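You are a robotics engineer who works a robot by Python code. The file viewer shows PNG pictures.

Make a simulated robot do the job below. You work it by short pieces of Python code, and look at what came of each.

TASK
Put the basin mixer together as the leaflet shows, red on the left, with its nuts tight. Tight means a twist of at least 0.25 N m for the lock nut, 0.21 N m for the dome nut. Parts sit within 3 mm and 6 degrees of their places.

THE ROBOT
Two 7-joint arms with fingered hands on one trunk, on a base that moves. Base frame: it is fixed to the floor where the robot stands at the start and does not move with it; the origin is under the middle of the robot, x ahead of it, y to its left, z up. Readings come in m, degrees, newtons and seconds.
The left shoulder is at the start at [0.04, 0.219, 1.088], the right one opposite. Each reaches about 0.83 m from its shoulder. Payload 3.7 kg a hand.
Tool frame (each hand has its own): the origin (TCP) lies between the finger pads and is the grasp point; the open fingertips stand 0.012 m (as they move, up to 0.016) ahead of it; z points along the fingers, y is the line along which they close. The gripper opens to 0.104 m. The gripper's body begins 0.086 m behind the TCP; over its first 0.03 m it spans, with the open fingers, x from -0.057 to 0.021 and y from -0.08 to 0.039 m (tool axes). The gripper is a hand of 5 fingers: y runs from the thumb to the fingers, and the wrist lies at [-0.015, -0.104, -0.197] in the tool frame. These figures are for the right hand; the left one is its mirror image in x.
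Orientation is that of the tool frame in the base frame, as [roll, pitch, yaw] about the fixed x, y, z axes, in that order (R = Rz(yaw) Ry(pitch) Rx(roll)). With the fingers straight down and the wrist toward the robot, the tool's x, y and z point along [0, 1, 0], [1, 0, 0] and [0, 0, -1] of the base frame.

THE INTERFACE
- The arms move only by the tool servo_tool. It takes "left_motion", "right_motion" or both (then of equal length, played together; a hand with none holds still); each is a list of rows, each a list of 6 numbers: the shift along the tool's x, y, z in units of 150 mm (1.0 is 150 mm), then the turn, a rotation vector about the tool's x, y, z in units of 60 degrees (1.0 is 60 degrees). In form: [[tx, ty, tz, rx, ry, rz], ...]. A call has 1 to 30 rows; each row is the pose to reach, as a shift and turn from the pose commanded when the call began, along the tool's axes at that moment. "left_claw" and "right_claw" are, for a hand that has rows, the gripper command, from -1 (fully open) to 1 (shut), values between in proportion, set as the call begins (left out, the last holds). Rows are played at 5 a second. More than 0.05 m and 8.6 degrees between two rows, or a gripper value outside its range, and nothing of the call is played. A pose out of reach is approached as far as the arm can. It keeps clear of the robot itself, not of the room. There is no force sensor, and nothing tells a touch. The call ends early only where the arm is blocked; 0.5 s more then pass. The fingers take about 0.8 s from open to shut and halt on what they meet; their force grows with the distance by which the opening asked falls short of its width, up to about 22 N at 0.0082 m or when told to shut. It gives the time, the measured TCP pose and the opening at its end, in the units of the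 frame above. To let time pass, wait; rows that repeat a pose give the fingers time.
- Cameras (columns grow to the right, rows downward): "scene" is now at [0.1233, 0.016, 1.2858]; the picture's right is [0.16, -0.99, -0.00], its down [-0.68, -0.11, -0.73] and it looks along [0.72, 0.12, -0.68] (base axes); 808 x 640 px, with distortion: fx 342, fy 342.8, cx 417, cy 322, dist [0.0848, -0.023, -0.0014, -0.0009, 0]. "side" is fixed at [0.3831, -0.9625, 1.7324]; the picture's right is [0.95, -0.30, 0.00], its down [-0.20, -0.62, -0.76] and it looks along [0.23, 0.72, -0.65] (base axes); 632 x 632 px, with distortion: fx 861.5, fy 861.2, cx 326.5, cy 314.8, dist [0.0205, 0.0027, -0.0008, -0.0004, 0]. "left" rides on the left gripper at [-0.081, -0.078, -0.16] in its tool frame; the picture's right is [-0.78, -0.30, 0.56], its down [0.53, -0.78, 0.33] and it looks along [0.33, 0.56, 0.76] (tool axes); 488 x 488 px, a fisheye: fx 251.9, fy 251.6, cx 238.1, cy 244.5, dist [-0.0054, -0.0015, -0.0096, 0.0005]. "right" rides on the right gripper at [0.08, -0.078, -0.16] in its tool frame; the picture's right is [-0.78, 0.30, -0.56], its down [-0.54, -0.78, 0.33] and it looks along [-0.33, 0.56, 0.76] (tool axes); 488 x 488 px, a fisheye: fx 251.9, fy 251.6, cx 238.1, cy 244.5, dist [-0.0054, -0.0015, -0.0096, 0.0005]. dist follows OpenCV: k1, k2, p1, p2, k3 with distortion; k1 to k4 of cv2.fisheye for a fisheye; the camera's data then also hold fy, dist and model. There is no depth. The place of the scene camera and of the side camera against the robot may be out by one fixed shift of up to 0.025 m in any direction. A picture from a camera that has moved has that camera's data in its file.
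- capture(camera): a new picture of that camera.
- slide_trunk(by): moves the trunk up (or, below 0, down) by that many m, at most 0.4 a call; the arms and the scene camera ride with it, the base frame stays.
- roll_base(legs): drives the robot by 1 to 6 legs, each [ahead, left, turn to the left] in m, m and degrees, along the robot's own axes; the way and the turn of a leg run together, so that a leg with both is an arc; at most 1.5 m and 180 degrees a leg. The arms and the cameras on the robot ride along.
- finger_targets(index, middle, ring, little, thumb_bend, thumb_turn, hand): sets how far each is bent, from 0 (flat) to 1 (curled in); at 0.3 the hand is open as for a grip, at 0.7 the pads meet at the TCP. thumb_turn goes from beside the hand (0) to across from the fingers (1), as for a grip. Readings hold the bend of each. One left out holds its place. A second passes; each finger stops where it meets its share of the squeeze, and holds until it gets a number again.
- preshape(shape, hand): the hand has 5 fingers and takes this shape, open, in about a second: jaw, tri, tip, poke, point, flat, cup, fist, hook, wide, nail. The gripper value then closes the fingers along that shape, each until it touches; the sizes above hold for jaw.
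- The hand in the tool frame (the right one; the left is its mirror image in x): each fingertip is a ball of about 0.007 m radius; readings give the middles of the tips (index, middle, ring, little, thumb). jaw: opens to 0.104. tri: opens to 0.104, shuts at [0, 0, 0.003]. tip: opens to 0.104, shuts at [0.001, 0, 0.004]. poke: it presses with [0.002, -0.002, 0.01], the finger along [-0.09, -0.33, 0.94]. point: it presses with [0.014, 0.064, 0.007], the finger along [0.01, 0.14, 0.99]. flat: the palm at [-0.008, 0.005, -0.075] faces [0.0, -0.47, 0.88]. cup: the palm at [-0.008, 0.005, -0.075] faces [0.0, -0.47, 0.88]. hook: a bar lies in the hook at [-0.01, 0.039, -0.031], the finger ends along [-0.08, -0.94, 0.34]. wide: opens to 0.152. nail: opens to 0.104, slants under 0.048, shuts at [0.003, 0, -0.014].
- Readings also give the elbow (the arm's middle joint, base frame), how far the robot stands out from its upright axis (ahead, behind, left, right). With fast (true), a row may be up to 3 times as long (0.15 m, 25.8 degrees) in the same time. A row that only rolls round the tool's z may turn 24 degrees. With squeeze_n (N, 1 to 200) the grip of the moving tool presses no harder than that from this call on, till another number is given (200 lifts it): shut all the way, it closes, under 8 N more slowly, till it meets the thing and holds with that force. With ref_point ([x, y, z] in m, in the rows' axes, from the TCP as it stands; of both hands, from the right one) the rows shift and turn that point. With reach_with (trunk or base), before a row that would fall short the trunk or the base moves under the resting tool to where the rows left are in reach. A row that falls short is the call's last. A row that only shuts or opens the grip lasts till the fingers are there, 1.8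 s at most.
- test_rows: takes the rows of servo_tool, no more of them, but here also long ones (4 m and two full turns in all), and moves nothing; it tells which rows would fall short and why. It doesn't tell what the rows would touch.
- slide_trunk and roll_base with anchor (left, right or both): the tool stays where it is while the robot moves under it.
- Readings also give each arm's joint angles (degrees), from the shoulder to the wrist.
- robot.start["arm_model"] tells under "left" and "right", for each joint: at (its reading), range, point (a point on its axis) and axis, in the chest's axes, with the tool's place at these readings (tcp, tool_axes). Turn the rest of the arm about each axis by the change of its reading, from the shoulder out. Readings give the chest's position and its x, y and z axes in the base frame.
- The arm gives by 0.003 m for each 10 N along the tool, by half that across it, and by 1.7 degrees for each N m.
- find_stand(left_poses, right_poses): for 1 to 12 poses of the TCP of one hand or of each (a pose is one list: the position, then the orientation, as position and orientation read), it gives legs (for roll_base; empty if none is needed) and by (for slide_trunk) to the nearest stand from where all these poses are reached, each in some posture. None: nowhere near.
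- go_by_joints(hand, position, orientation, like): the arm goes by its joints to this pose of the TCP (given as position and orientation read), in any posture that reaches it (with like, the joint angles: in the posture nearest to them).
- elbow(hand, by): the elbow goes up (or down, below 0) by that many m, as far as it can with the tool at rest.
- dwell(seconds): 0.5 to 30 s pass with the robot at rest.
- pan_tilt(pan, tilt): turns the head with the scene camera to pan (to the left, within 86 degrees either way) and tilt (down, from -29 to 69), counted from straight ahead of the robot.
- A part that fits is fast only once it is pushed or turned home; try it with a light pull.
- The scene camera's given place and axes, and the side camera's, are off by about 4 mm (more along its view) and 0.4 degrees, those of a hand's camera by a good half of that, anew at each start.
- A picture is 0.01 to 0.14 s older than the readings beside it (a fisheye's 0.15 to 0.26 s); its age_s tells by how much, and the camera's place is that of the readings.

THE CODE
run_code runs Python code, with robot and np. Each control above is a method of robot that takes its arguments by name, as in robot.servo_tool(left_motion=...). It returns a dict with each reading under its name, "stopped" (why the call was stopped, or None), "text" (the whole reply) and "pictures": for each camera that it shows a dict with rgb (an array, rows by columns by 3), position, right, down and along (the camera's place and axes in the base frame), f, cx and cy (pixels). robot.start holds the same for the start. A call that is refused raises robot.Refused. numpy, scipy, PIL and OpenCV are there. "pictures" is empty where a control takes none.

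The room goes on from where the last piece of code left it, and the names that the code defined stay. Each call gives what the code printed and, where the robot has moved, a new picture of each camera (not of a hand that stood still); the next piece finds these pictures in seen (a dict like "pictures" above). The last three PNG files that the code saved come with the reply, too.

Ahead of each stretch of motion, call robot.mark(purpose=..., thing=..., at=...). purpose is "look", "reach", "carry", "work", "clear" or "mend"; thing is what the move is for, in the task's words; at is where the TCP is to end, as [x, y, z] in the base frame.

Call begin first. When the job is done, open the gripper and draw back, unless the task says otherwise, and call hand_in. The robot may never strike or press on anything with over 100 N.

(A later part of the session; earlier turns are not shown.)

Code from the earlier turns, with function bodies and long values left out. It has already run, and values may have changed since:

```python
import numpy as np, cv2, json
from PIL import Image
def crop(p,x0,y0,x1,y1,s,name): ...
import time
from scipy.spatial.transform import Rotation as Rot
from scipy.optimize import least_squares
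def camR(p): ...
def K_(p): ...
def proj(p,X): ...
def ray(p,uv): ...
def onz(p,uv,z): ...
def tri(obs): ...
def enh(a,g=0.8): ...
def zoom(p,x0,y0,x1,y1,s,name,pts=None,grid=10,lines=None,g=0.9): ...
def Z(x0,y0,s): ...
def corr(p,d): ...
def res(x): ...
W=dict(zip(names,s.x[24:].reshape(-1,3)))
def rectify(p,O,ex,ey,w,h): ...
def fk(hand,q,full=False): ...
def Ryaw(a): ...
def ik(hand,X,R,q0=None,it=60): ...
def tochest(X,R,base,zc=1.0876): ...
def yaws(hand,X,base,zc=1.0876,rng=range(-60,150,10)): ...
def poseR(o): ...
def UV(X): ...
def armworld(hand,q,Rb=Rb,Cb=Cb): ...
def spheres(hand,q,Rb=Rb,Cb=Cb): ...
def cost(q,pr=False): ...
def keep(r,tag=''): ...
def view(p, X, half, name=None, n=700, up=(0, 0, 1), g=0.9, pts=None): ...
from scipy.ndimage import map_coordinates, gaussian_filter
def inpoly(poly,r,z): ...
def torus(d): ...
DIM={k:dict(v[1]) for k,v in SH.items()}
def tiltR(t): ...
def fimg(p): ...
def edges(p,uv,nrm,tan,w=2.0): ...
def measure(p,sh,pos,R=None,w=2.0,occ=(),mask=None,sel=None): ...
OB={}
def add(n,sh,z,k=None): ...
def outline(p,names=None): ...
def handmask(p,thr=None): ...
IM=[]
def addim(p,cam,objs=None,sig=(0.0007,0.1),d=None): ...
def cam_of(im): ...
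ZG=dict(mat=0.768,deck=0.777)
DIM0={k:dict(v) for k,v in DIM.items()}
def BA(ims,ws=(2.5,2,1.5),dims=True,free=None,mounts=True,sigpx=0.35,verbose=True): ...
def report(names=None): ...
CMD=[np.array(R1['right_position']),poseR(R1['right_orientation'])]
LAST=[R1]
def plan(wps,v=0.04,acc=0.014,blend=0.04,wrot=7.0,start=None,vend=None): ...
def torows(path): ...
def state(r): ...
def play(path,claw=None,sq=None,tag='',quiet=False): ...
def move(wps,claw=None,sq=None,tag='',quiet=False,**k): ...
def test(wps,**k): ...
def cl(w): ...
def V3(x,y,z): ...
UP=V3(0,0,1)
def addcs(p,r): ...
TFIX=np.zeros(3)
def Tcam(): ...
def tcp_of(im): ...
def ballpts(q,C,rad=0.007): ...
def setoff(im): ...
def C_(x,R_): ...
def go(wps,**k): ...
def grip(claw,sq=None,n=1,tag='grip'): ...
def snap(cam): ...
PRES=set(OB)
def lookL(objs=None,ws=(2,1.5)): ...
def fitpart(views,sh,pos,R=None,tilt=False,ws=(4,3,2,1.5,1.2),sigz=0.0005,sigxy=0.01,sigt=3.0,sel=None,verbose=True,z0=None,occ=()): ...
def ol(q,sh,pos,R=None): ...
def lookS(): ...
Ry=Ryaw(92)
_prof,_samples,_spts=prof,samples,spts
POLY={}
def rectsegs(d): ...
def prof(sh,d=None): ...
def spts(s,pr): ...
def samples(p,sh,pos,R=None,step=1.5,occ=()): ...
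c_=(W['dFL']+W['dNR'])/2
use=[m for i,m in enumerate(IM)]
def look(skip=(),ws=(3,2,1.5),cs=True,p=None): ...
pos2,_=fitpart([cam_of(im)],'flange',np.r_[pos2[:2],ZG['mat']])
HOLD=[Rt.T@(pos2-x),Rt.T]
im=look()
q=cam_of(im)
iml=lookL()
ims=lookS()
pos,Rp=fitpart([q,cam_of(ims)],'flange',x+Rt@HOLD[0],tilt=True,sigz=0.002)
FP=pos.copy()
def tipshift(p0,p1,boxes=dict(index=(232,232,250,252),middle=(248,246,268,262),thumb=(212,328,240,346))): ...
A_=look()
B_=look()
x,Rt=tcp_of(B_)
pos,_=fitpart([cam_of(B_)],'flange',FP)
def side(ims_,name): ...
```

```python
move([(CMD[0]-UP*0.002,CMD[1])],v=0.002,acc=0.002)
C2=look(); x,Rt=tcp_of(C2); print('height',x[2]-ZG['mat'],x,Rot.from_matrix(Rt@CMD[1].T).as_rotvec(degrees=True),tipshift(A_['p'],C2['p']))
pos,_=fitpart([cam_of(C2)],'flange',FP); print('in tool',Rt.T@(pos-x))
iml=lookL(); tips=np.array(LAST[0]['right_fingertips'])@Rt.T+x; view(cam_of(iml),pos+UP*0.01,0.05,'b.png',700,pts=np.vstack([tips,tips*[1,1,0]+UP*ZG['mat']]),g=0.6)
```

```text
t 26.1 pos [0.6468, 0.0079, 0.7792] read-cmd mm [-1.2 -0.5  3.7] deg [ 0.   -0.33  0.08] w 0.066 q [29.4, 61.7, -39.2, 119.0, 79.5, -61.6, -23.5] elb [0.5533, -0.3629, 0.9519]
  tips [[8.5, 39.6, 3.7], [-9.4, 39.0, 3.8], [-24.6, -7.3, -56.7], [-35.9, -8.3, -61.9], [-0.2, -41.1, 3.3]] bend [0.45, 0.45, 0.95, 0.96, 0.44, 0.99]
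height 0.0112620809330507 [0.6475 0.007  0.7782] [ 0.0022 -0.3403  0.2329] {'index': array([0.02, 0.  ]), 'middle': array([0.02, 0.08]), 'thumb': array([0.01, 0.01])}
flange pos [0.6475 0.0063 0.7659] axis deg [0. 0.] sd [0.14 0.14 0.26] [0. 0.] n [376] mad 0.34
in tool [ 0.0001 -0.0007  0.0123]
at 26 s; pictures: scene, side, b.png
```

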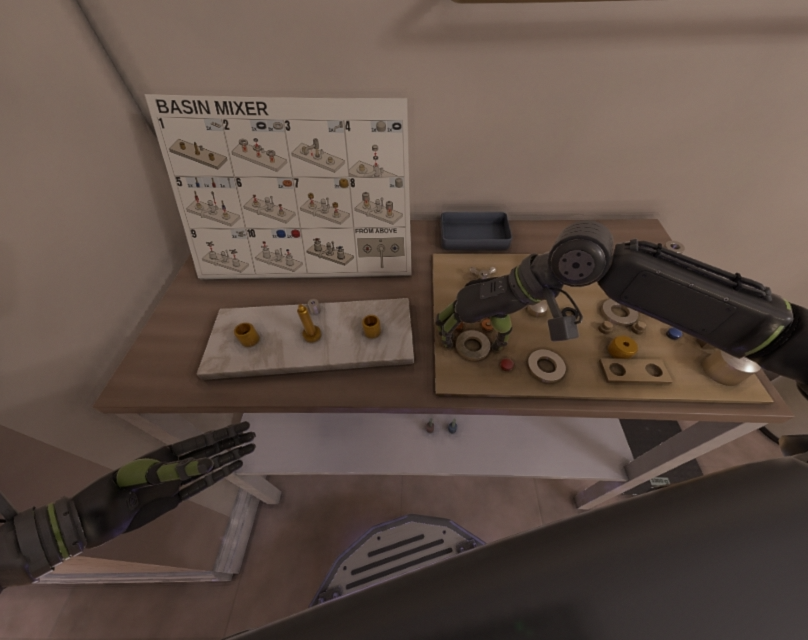

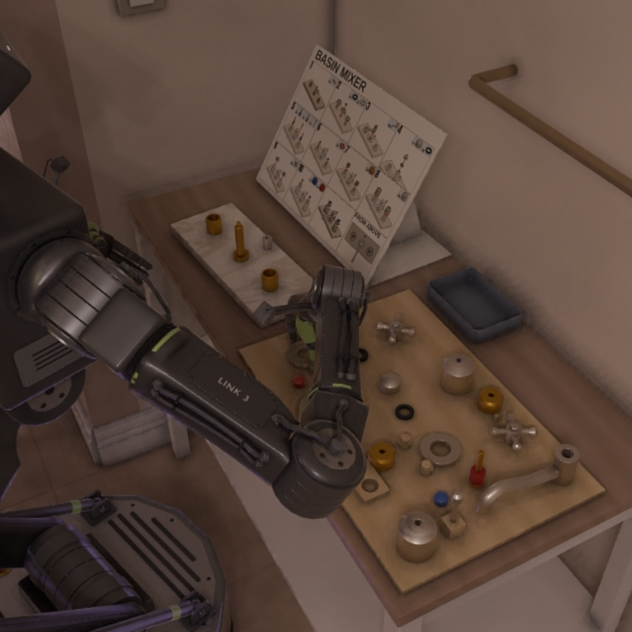

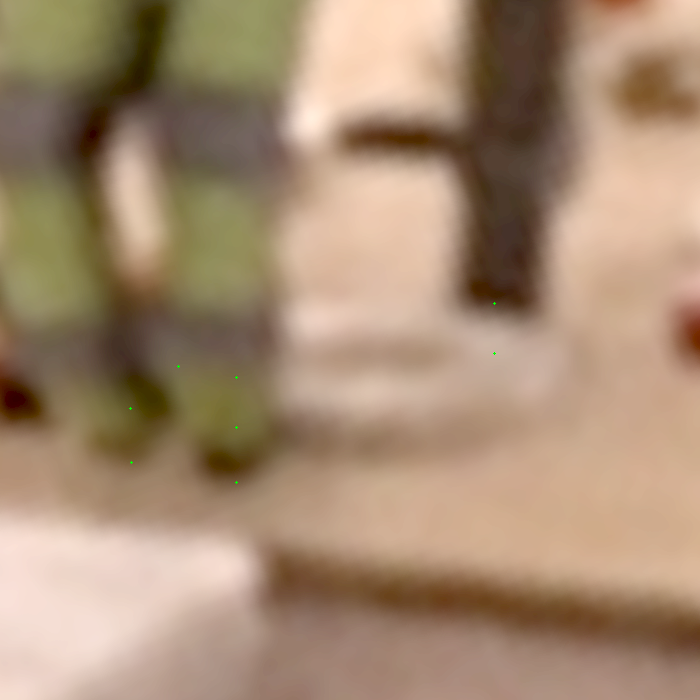

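```python
r=grip(cl(0.051),12)
D_=look(); x,Rt=setoff(D_); print('height',x[2]-ZG['mat']); q=cam_of(D_)
pos,Rp=fitpart([q],'flange',FP,tilt=True); print('in tool',Rt.T@(pos-x))
tips=np.array(r['right_fingertips'])@Rt.T+x
side([zoom(C2['p'],190,205,300,365,6,None,grid=0,g=0.6),zoom(q,190,205,300,365,6,None,lines=[ballpts(q,c_) for c_ in tips[[0,1,4]]],grid=0,g=0.6)],'a.png')
```

```text
t 26.8 pos [0.6463, 0.0092, 0.7802] read-cmd mm [-1.7  0.8  4.7] deg [ 0.   -0.33  0.08] w 0.058 q [29.5, 61.6, -39.3, 119.0, 79.4, -61.7, -23.4] elb [0.5557, -0.368, 0.952]
  tips [[9.0, 34.6, 4.4], [-9.0, 33.2, 3.7], [-24.6, -7.3, -56.7], [-35.9, -8.3, -61.9], [0.1, -37.9, 2.8]] bend [0.48, 0.5, 0.95, 0.96, 0.47, 1.0]
vision tcp [0.6474 0.0077 0.7784] off mm [-0.5 -0.8  2.9] deg [ 0.05 -0.38  0.24]
height 0.011501053562374963
flange pos [0.6472 0.0062 0.7664] axis deg [0.1 0.7] sd [0.2  0.22 0.4 ] [0.4 0.4] n [346] mad 0.29
in tool [ 0.0003 -0.0015  0.0119]
at 27 s; pictures: scene, right, side, a.png
```

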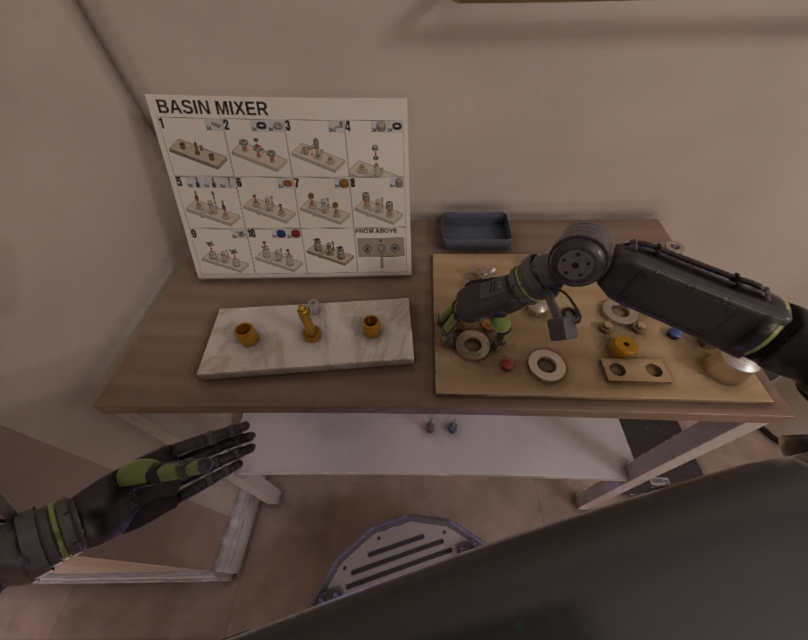

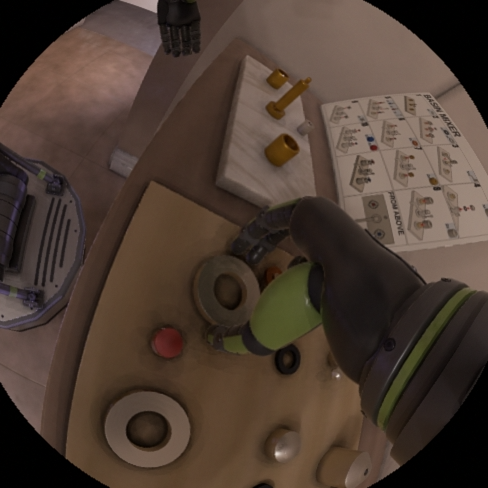

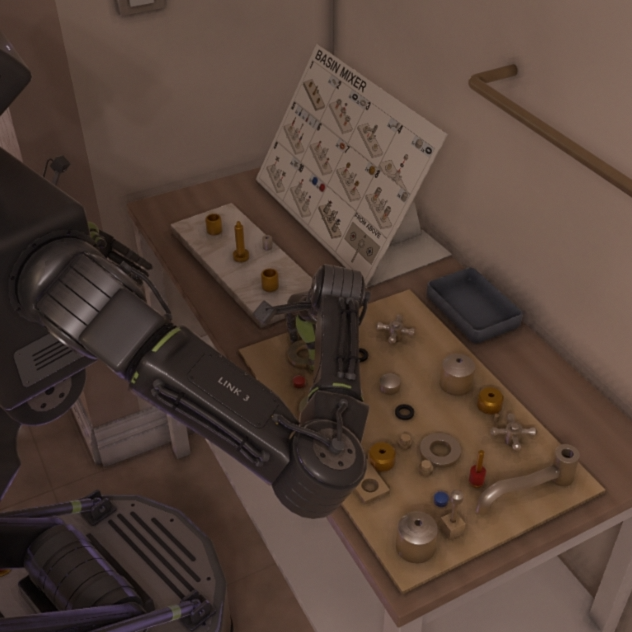

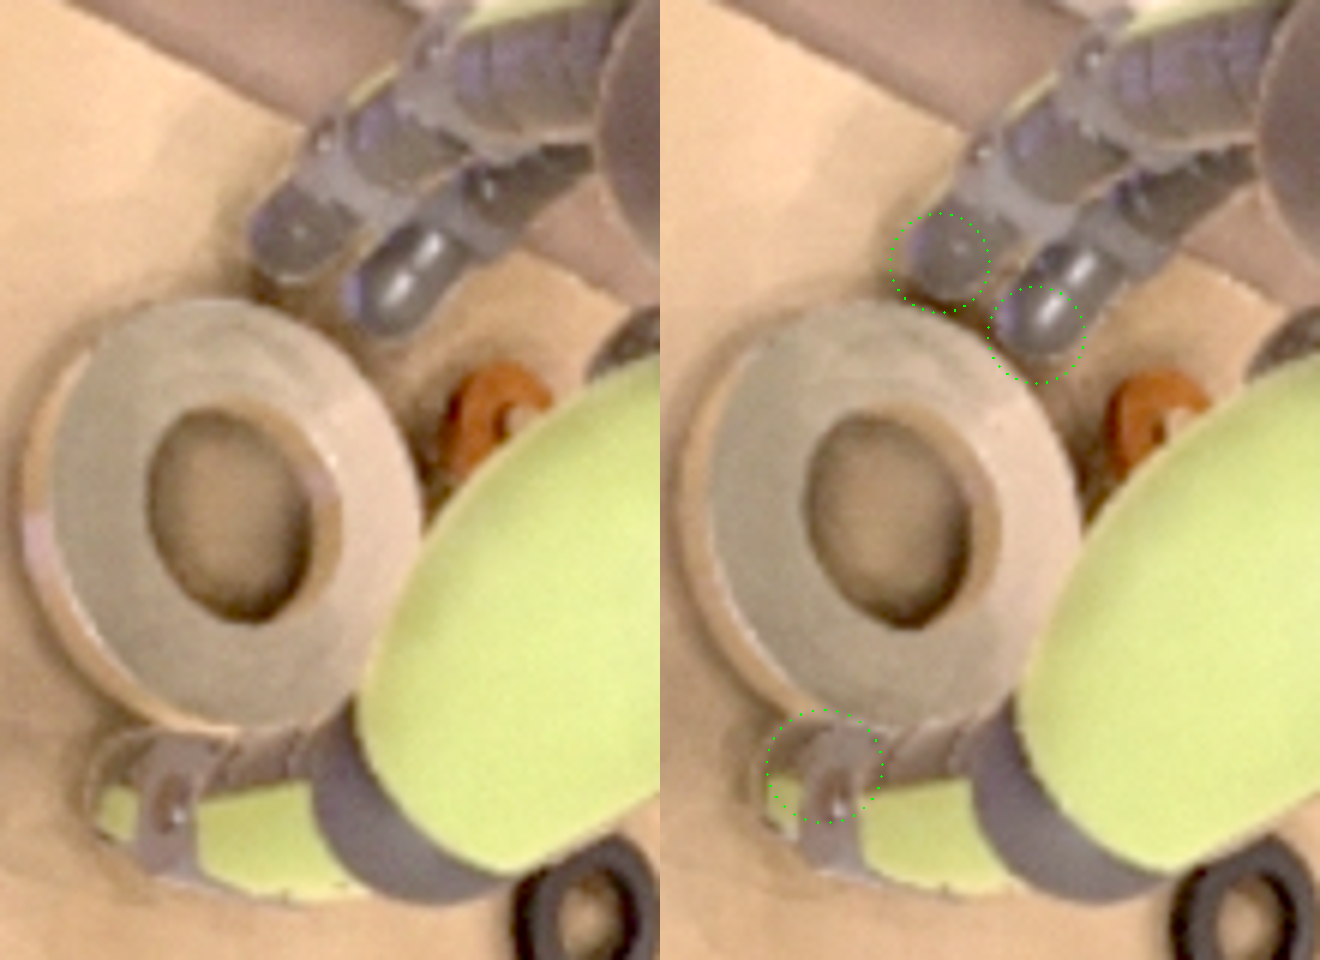

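```python
p0=CMD[0].copy()
r=play([(p0+UP*d,CMD[1]) for d in(0.0012,0.002,0.0027,0.003,0.003,0.003)])
E_=look(); x,Rt=setoff(E_); print('height',x[2]-ZG['mat']); q=cam_of(E_)
pos,Rp=fitpart([q],'flange',FP,tilt=True); print('in tool',Rt.T@(pos-x))
tips=np.array(r['right_fingertips'])@Rt.T+x
side([zoom(D_['p'],190,205,300,365,6,None,grid=0,g=0.6),zoom(q,190,205,300,365,6,None,lines=[ballpts(q,c_) for c_ in tips[[0,1,4]]],grid=0,g=0.6)],'a.png')
```

```text
t 28.5 pos [0.6469, 0.0072, 0.7799] read-cmd mm [-1.1 -1.2  1.4] deg [-0.1  -0.23  0.28] w 0.0515 q [29.5, 61.9, -39.2, 119.2, 79.7, -61.9, -23.4] elb [0.552, -0.3653, 0.9522]
  tips [[9.3, 32.9, 4.1], [-8.0, 32.2, 3.2], [-25.3, -6.3, -61.2], [-35.9, -7.1, -66.6], [0.0, -35.0, 2.9]] bend [0.5, 0.51, 0.99, 1.0, 0.5, 1.0]
vision tcp [0.6472 0.0063 0.7791] off mm [-0.8 -2.1  0.6] deg [-0.14 -0.21  0.25]
height 0.012200056372869028
flange pos [0.6468 0.0064 0.7664] axis deg [-0.2  0.9] sd [0.21 0.23 0.41] [0.5 0.5] n [292] mad 0.29
in tool [0.0004 0.0001 0.0127]
at 29 s; pictures: scene, right, side, a.png
```

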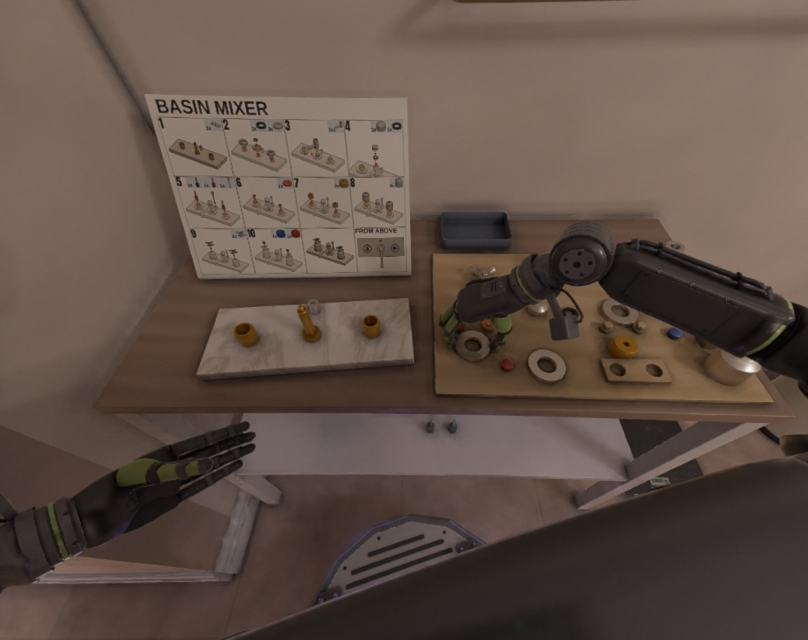

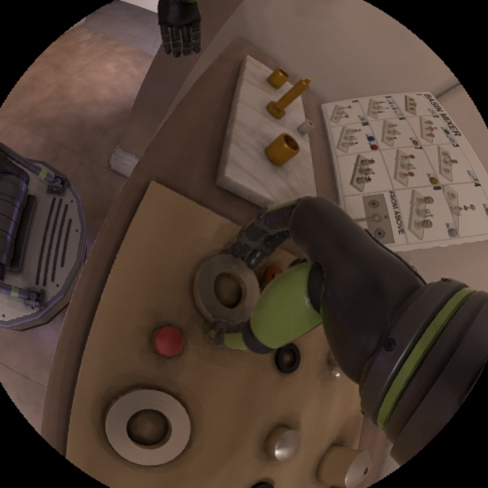

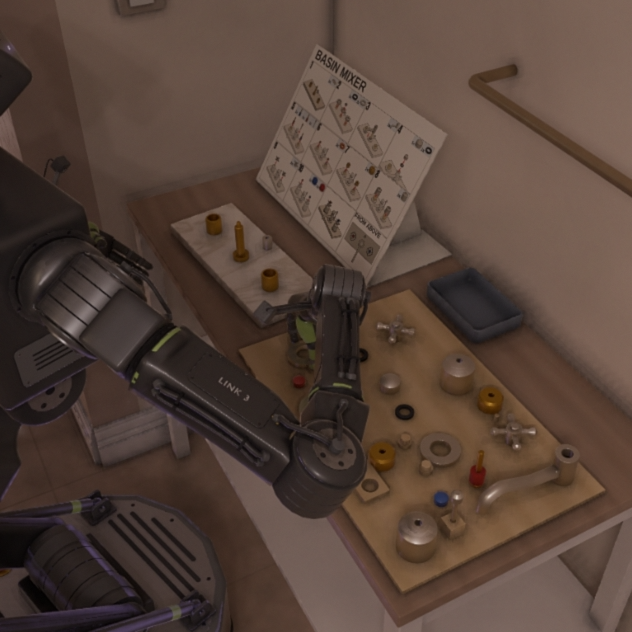

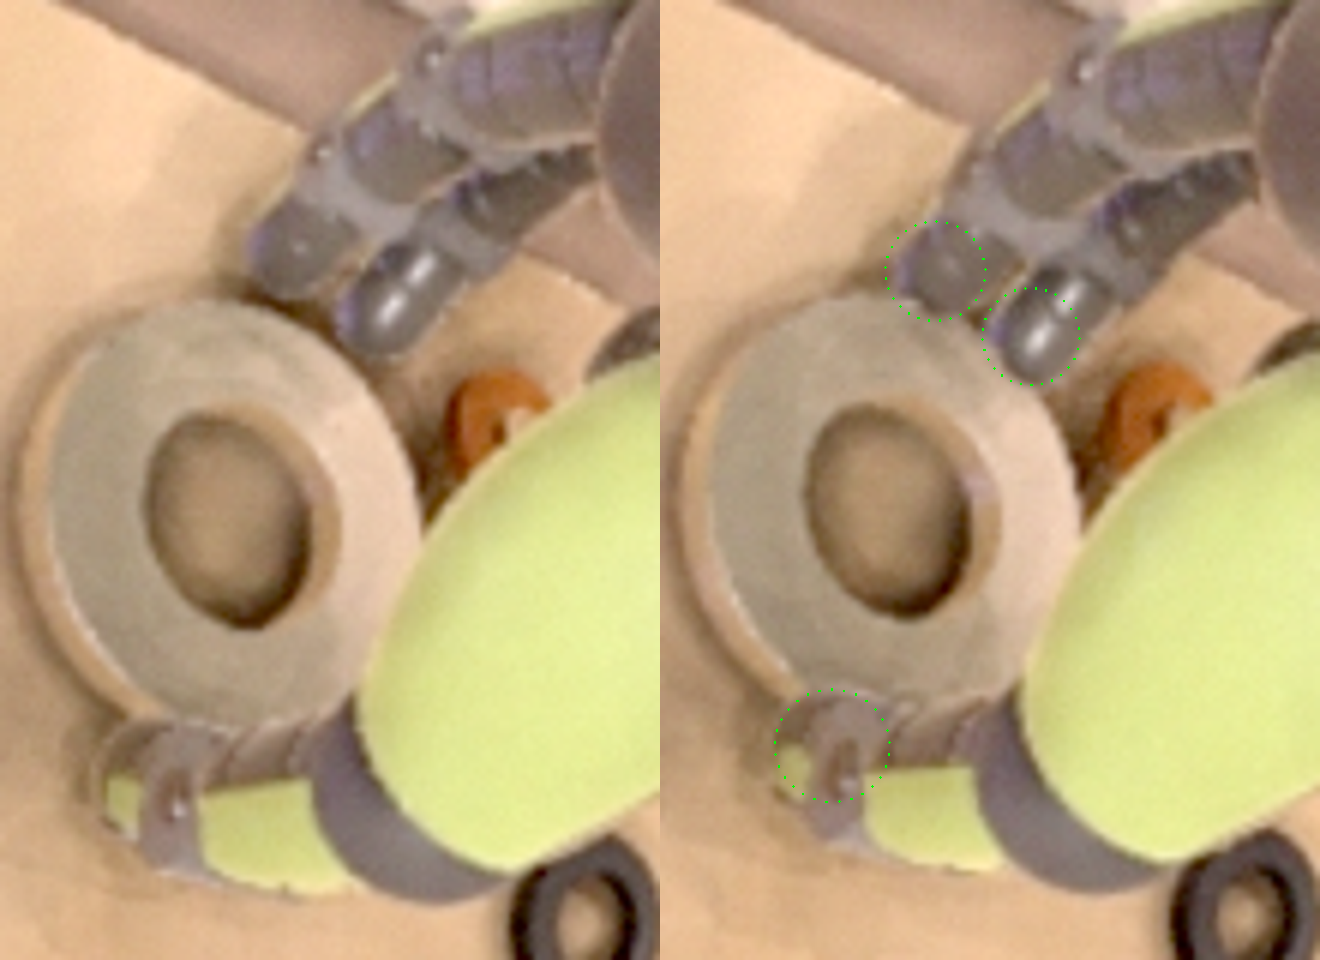

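```python
r=grip(cl(0.045),12)
F_=look(); x,Rt=setoff(F_); print('height',x[2]-ZG['mat']); q=cam_of(F_)
pos,Rp=fitpart([q],'flange',FP,tilt=True); print('in tool',Rt.T@(pos-x))
tips=np.array(r['right_fingertips'])@Rt.T+x
side([zoom(E_['p'],190,205,300,365,6,None,grid=0,g=0.6),zoom(q,190,205,300,365,6,None,lines=[ballpts(q,c_) for c_ in tips[[0,1,4]]],grid=0,g=0.6)],'a.png')
```

```text
t 29.4 pos [0.6468, 0.007, 0.7802] read-cmd mm [-1.2 -1.4  1.7] deg [-0.2  -0.23  0.18] w 0.0492 q [29.6, 61.8, -39.2, 119.2, 79.6, -62.0, -23.3] elb [0.552, -0.3653, 0.9522]
  tips [[9.1, 32.3, 3.5], [-8.9, 31.3, 4.7], [-25.0, -4.0, -64.1], [-37.2, -5.7, -70.2], [0.5, -33.8, 3.2]] bend [0.51, 0.52, 1.0, 1.0, 0.52, 1.0]
vision tcp [0.6474 0.0061 0.7792] off mm [-0.6 -2.4  0.7] deg [-0.2  -0.22  0.21]
height 0.012287144854611798
flange pos [0.6466 0.0064 0.7665] axis deg [0.1 0.5] sd [0.23 0.23 0.44] [0.5 0.5] n [265] mad 0.33
in tool [0.0008 0.0004 0.0127]
at 29 s; pictures: scene, side, a.png
```

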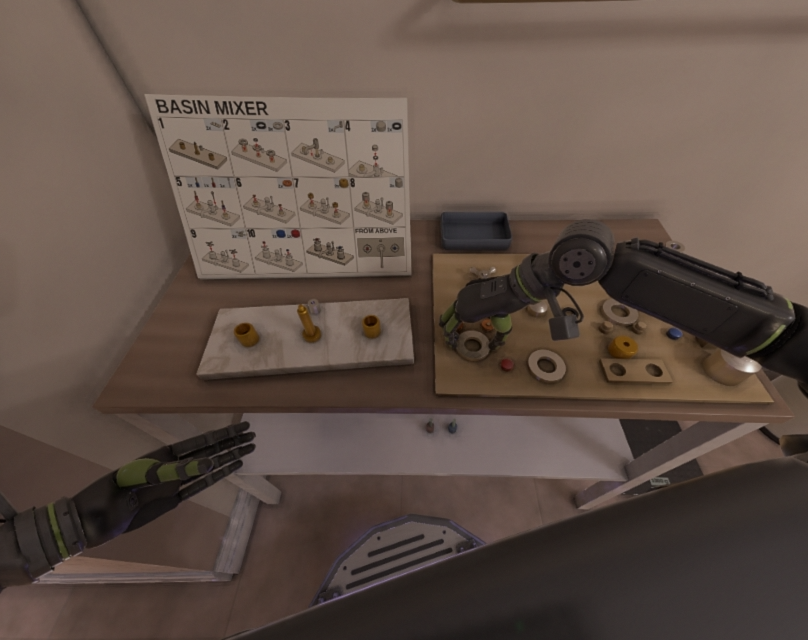

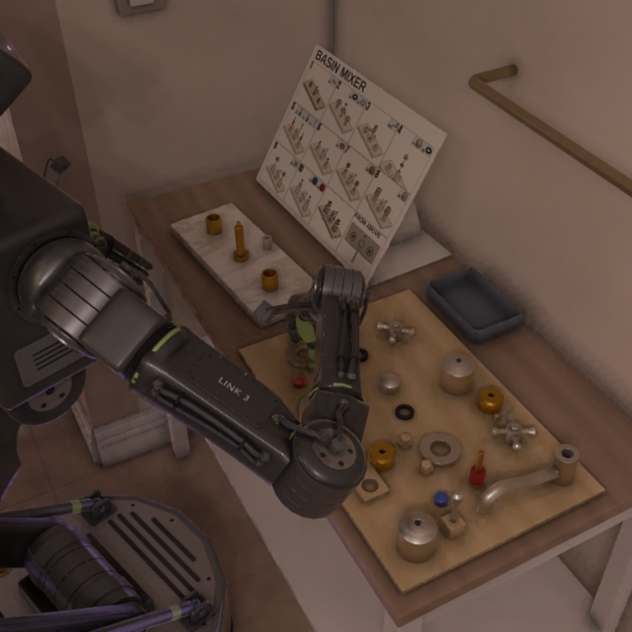

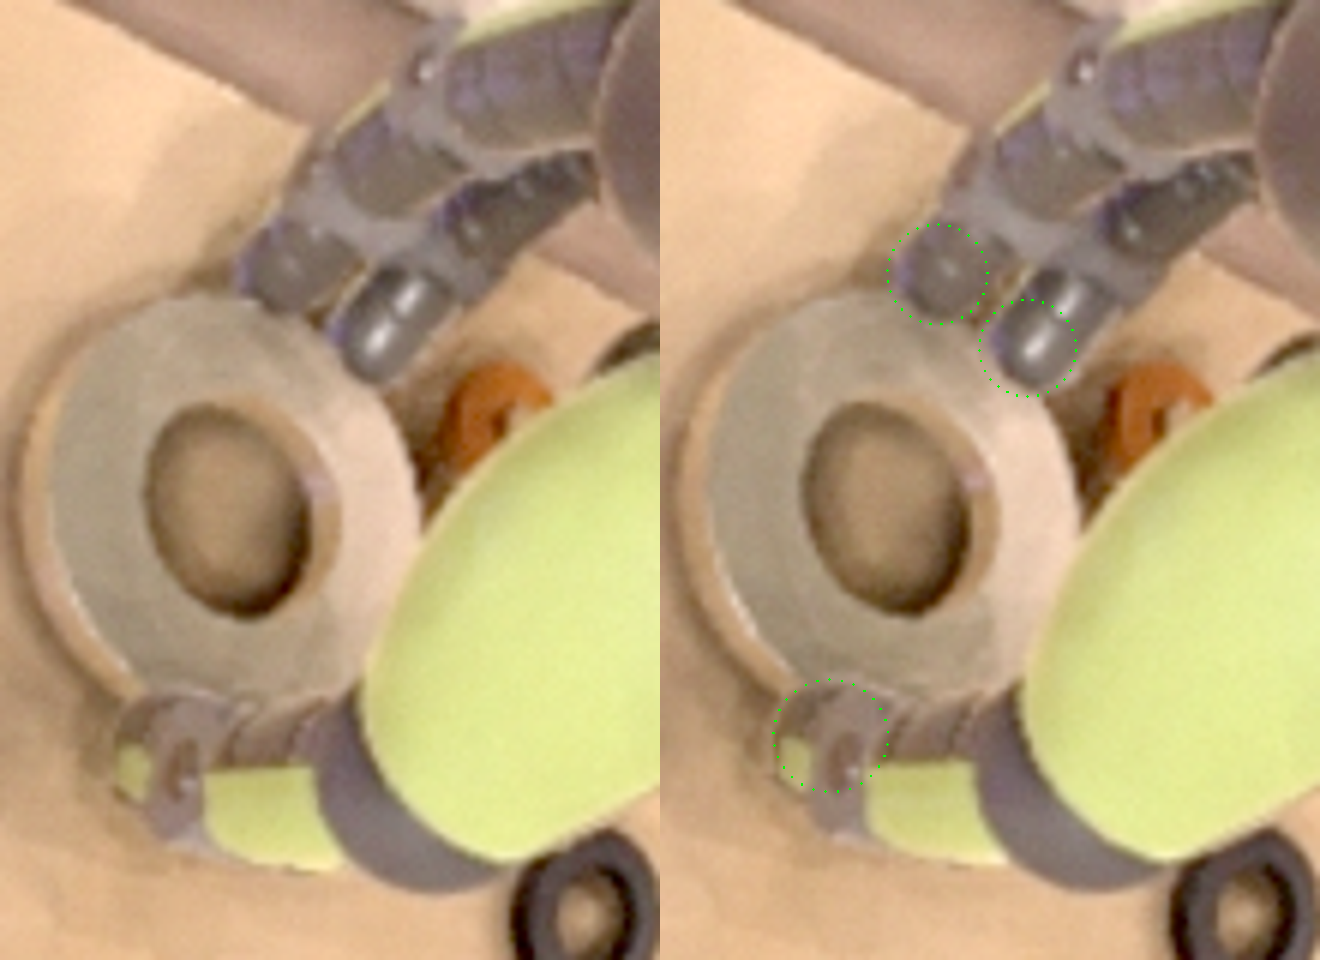

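```python
HOLD=[Rt.T@(pos-x),Rt.T]
robot.mark(purpose='carry',thing='first flange',at=(OB['vL']['pos']+UP*0.013).tolist())
r=move([(CMD[0]+UP*0.018,CMD[1])],v=0.006,acc=0.002,vend=0.006)
im=look(); x,Rt=setoff(im); q=cam_of(im); iml=lookL(); ims=lookS()
pos,Rp=fitpart([q,cam_of(ims)],'flange',x+Rt@HOLD[0],tilt=True,sigz=0.002); print('in tool',Rt.T@(pos-x))
side([zoom(q,185,205,310,365,6,None,lines=[ol(q,'flange',pos,Rp)],grid=0,g=0.6),view(cam_of(iml),pos,0.06,None,700,g=0.6)],'a.png')
```

```text
t 30.9 pos [0.646, 0.0077, 0.7982] read-cmd mm [-2.  -0.7  1.7] deg [-0.1  -0.23  0.28] w 0.0414 q [31.5, 62.3, -38.1, 120.3, 81.3, -64.0, -22.1] elb [0.5569, -0.3679, 0.9588]
  tips [[8.6, 27.5, 3.6], [-9.5, 27.3, 4.4], [-25.4, -6.1, -60.5], [-36.2, -6.3, -66.8], [0.7, -27.9, 2.9]] bend [0.54, 0.55, 0.99, 1.0, 0.54, 1.0]
vision tcp [0.6479 0.0063 0.7965] off mm [-0.  -2.1 -0. ] deg [-0.14 -0.26  0.26]
flange pos [0.6458 0.0023 0.7849] axis deg [-0.2  2.1] sd [0.32 0.25 0.62] [0.8 0.8] n [142, 89] mad 0.4
in tool [ 0.0022 -0.0039  0.0115]
at 31 s; pictures: scene, right, side, a.png
```

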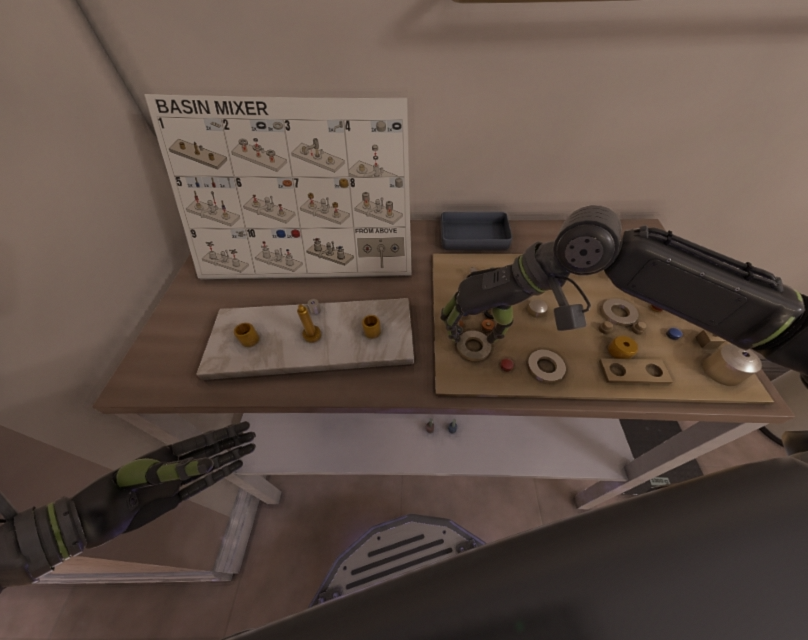

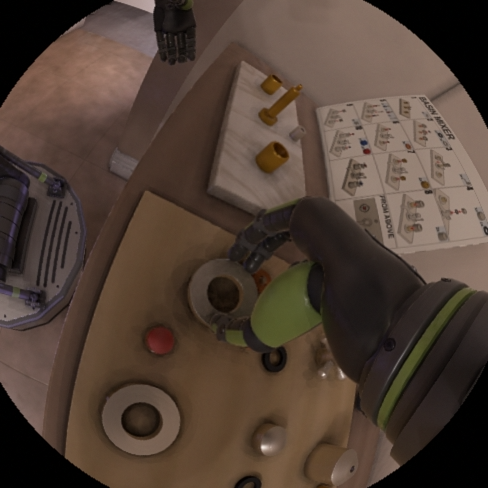

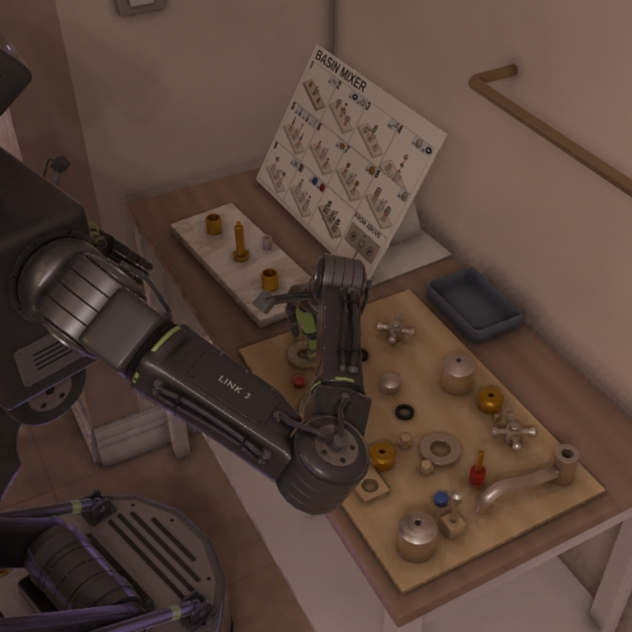

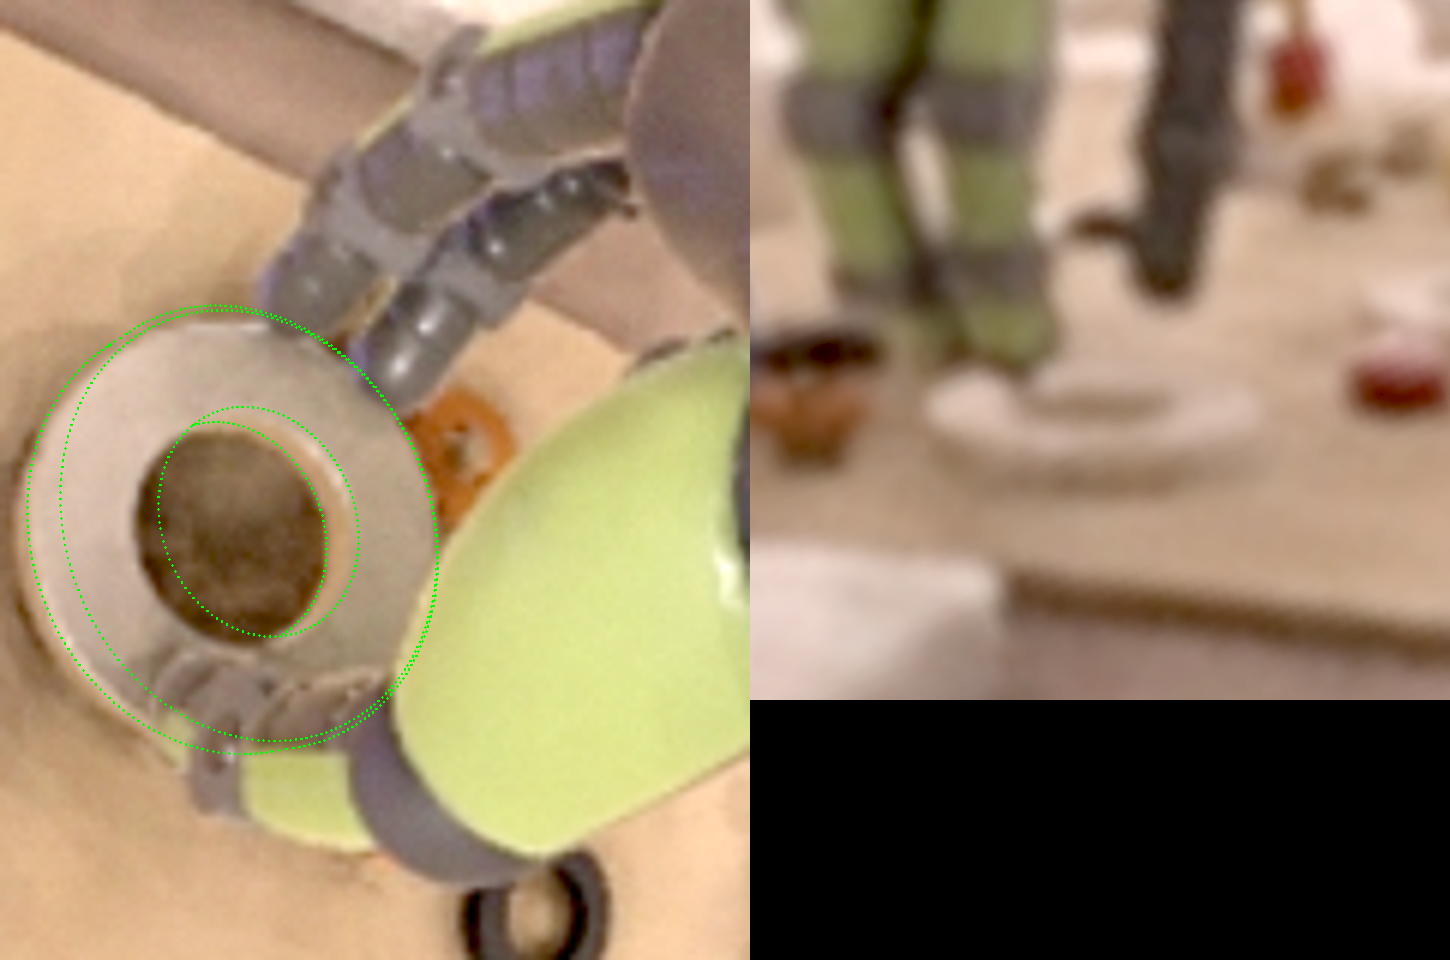

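```python
robot.mark(purpose='mend',thing='first flange',at=(FP+UP*0.02).tolist())
p0=CMD[0].copy()
r=play([(p0-UP*0.003,CMD[1]),(p0-UP*0.006,CMD[1])],claw=cl(0.066))
r=keep(robot.preshape(shape='nail',hand='right')); r['cmd']=(CMD[0].copy(),CMD[1]); LAST[0]=r; state(r)
r=grip(cl(0.060),5)
im=look(); x,Rt=setoff(im); q=cam_of(im); iml=lookL(); ims=lookS()
pos,Rp=fitpart([q,cam_of(ims)],'flange',FP,ws=(6,5,4,3,2,1.5,1.2)); print('in tool',Rt.T@(pos-x))
tips=np.array(r['right_fingertips'])@Rt.T+x
side([zoom(q,175,205,310,365,6,None,lines=[ol(q,'flange',pos,Rp)]+[ballpts(q,c_) for c_ in tips[[0,1,4]]],grid=0,g=0.6),view(cam_of(iml),pos+UP*0.03,0.06,None,700,g=0.6,pts=tips)],'a.png')
```

```text
t 31.7 pos [0.6465, 0.0085, 0.7921] read-cmd mm [-1.5  0.1  1.6] deg [-0.1  -0.23  0.28] w 0.0648 q [30.9, 62.1, -38.5, 119.9, 80.7, -63.4, -22.5] elb [0.5545, -0.3683, 0.9581]
  tips [[8.9, 40.5, 3.1], [-9.2, 40.1, 3.5], [-24.7, -7.1, -56.2], [-36.0, -7.1, -61.9], [0.6, -40.3, 2.6]] bend [0.45, 0.45, 0.95, 0.96, 0.45, 0.99]
t 32.6 pos [0.6465, 0.0085, 0.7922] read-cmd mm [-1.5  0.1  1.7] deg [-0.1  -0.23  0.28] w 0.0926 q [30.9, 62.1, -38.5, 119.9, 80.7, -63.3, -22.5] elb [0.5545, -0.3683, 0.9581]
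  tips [[0.4, 57.6, 2.6], [-9.0, -3.6, -41.5], [-24.6, -7.5, -55.1], [-36.0, -7.1, -61.9], [0.1, -59.9, 1.7]] bend [0.32, 0.9, 0.95, 0.96, 0.33, 0.97]
t 33.9 pos [0.6466, 0.0085, 0.7922] read-cmd mm [-1.4  0.1  1.7] deg [-0.1  -0.23  0.28] w 0.0602 q [30.9, 62.1, -38.5, 119.9, 80.7, -63.3, -22.5] elb [0.5545, -0.3683, 0.9581]
  tips [[0.3, 37.4, -5.1], [-9.0, -4.6, -46.9], [-24.6, -7.5, -55.1], [-36.0, -7.1, -61.9], [0.4, -37.8, -5.4]] bend [0.5, 0.93, 0.95, 0.96, 0.38, 1.0]
vision tcp [0.6475 0.0066 0.7911] off mm [-0.4 -1.8  0.6] deg [-0.15 -0.23  0.27]
flange pos [0.6466 0.004  0.7667] axis deg [0. 0.] sd [0.12 0.11 0.21] [0. 0.] n [364, 184] mad 0.27
in tool [ 0.001  -0.0025  0.0244]
at 34 s; pictures: scene, right, side, a.png
```

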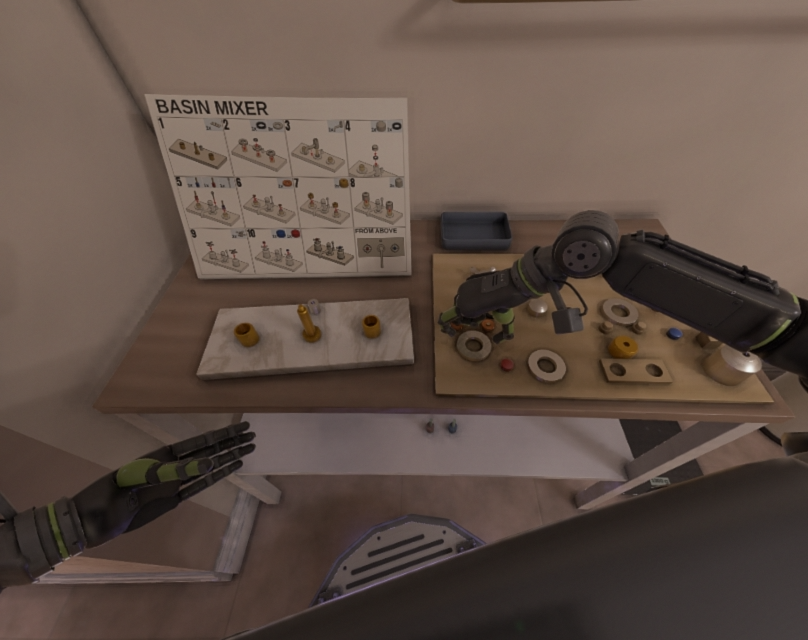

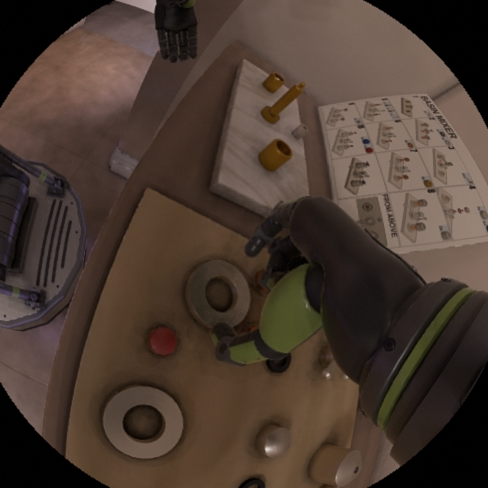

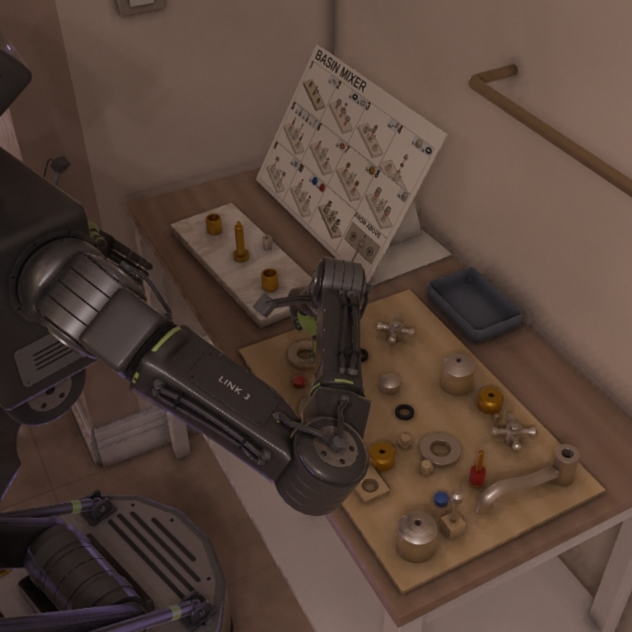

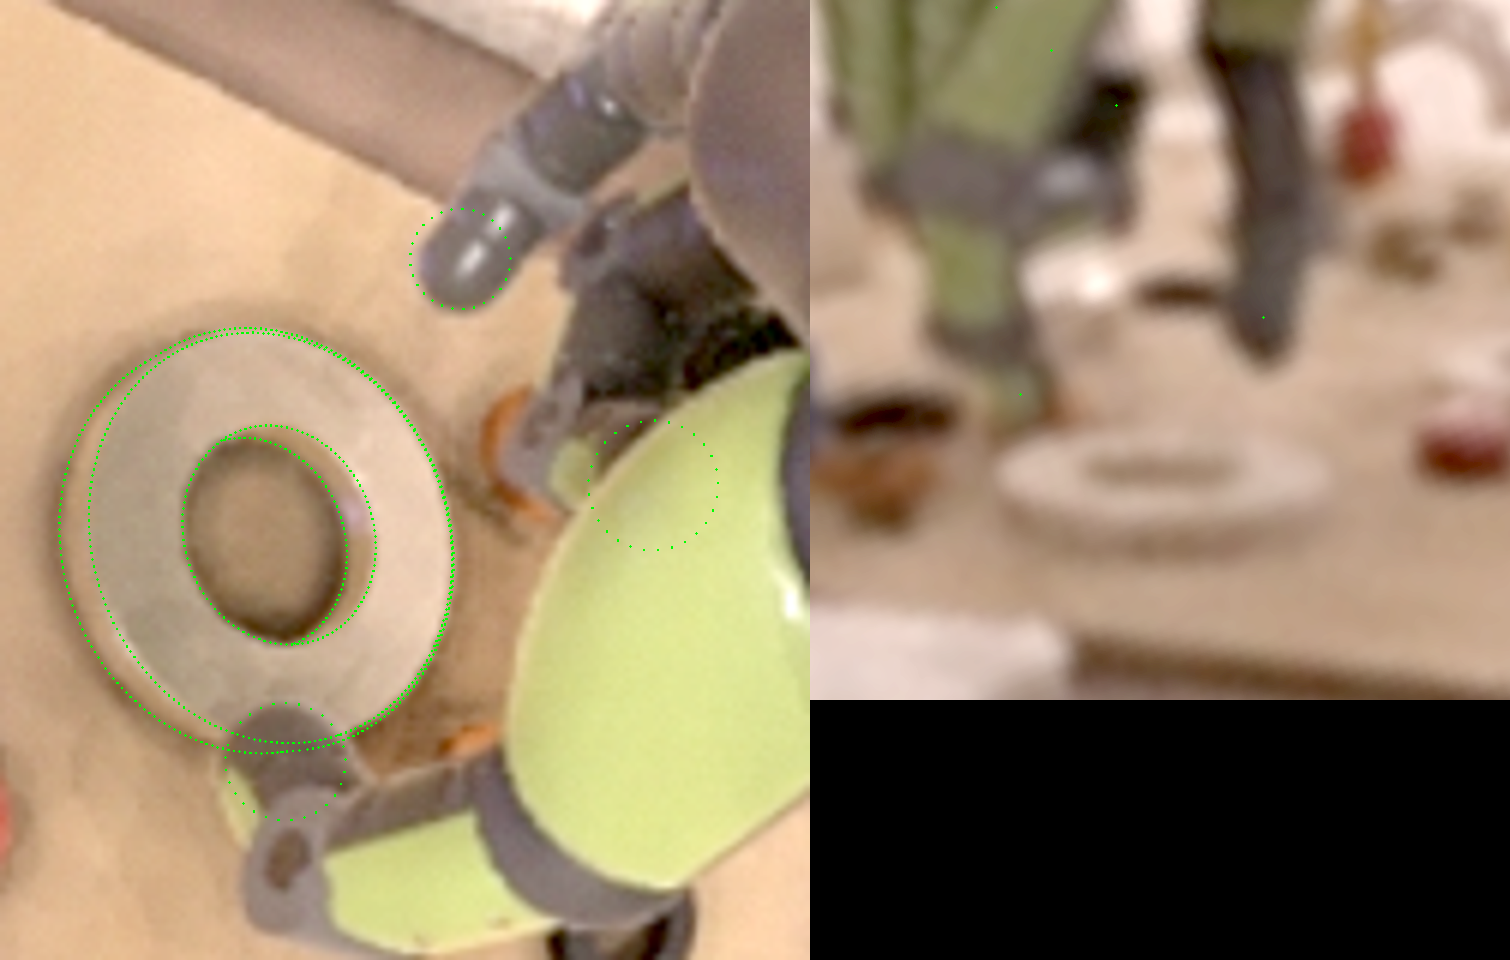

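```python
FP=np.r_[pos[:2],ZG['mat']]
tgt=FP+UP*0.003-Ry@V3(0.0003,-0.0002,0)
robot.mark(purpose='mend',thing='first flange',at=tgt.tolist())
go([(tgt+UP*0.011,Ry),(tgt,Ry)],v=0.006,acc=0.004,vend=0.002,blend=0.004)
A_=look(); x,Rt=tcp_of(A_); print('height',x[2]-ZG['mat'],'off',x-CMD[0])
pos,Rp=fitpart([cam_of(A_)],'flange',FP); print('in tool',Rt.T@(pos-x))
r=grip(cl(0.044),6)
im=look(); x,Rt=tcp_of(im); q=cam_of(im); print('height',x[2]-ZG['mat'],'off',x-CMD[0])
pos,Rp=fitpart([q],'flange',FP,tilt=True); print('in tool',Rt.T@(pos-x))
tips=np.array(r['right_fingertips'])@Rt.T+x
side([zoom(A_['p'],195,205,305,365,6,None,grid=0,g=0.6),zoom(q,195,205,305,365,6,None,lines=[ballpts(q,c_) for c_ in tips[[0,4]]],grid=0,g=0.6)],'a.png')
```

```text
t 35.3 pos [0.6453, 0.0057, 0.7714] read-cmd mm [-2.  -0.4  2.1] deg [-0.15 -0.33  0.17] w 0.0601 q [28.4, 61.9, -39.4, 118.6, 79.2, -60.8, -24.4] elb [0.5486, -0.3682, 0.9514]
  tips [[0.3, 37.4, -5.1], [-9.0, -4.6, -46.9], [-24.6, -7.5, -55.1], [-36.0, -7.1, -61.9], [-0.5, -37.5, -5.6]] bend [0.5, 0.93, 0.95, 0.96, 0.38, 1.0]
height 0.004613370832241337 off [ 0.0002 -0.0017  0.0022]
flange pos [0.6472 0.0049 0.7657] axis deg [0. 0.] sd [0.14 0.14 0.24] [0. 0.] n [384] mad 0.35
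in tool [0.0002 0.0005 0.0058]
t 36.6 pos [0.6457, 0.0054, 0.7722] read-cmd mm [-1.6 -0.7  2.9] deg [-0.15 -0.23  0.17] w 0.0425 q [28.4, 61.8, -39.4, 118.6, 79.2, -60.7, -24.4] elb [0.5486, -0.3682, 0.9514]
  tips [[0.7, 27.8, -14.0], [-9.0, -4.6, -46.9], [-25.5, -6.4, -56.2], [-36.0, -8.9, -61.6], [1.5, -30.2, -15.6]] bend [0.63, 0.93, 0.96, 0.97, 0.4, 1.0]
height 0.003017505707180179 off [-0.0001 -0.0015  0.0006]
flange pos [0.6466 0.0063 0.7664] axis deg [-0.3  0.7] sd [0.2  0.22 0.36] [0.4 0.4] n [320] mad 0.36
in tool [0.0006 0.0018 0.0035]
at 37 s; pictures: scene, right, side, a.png
```

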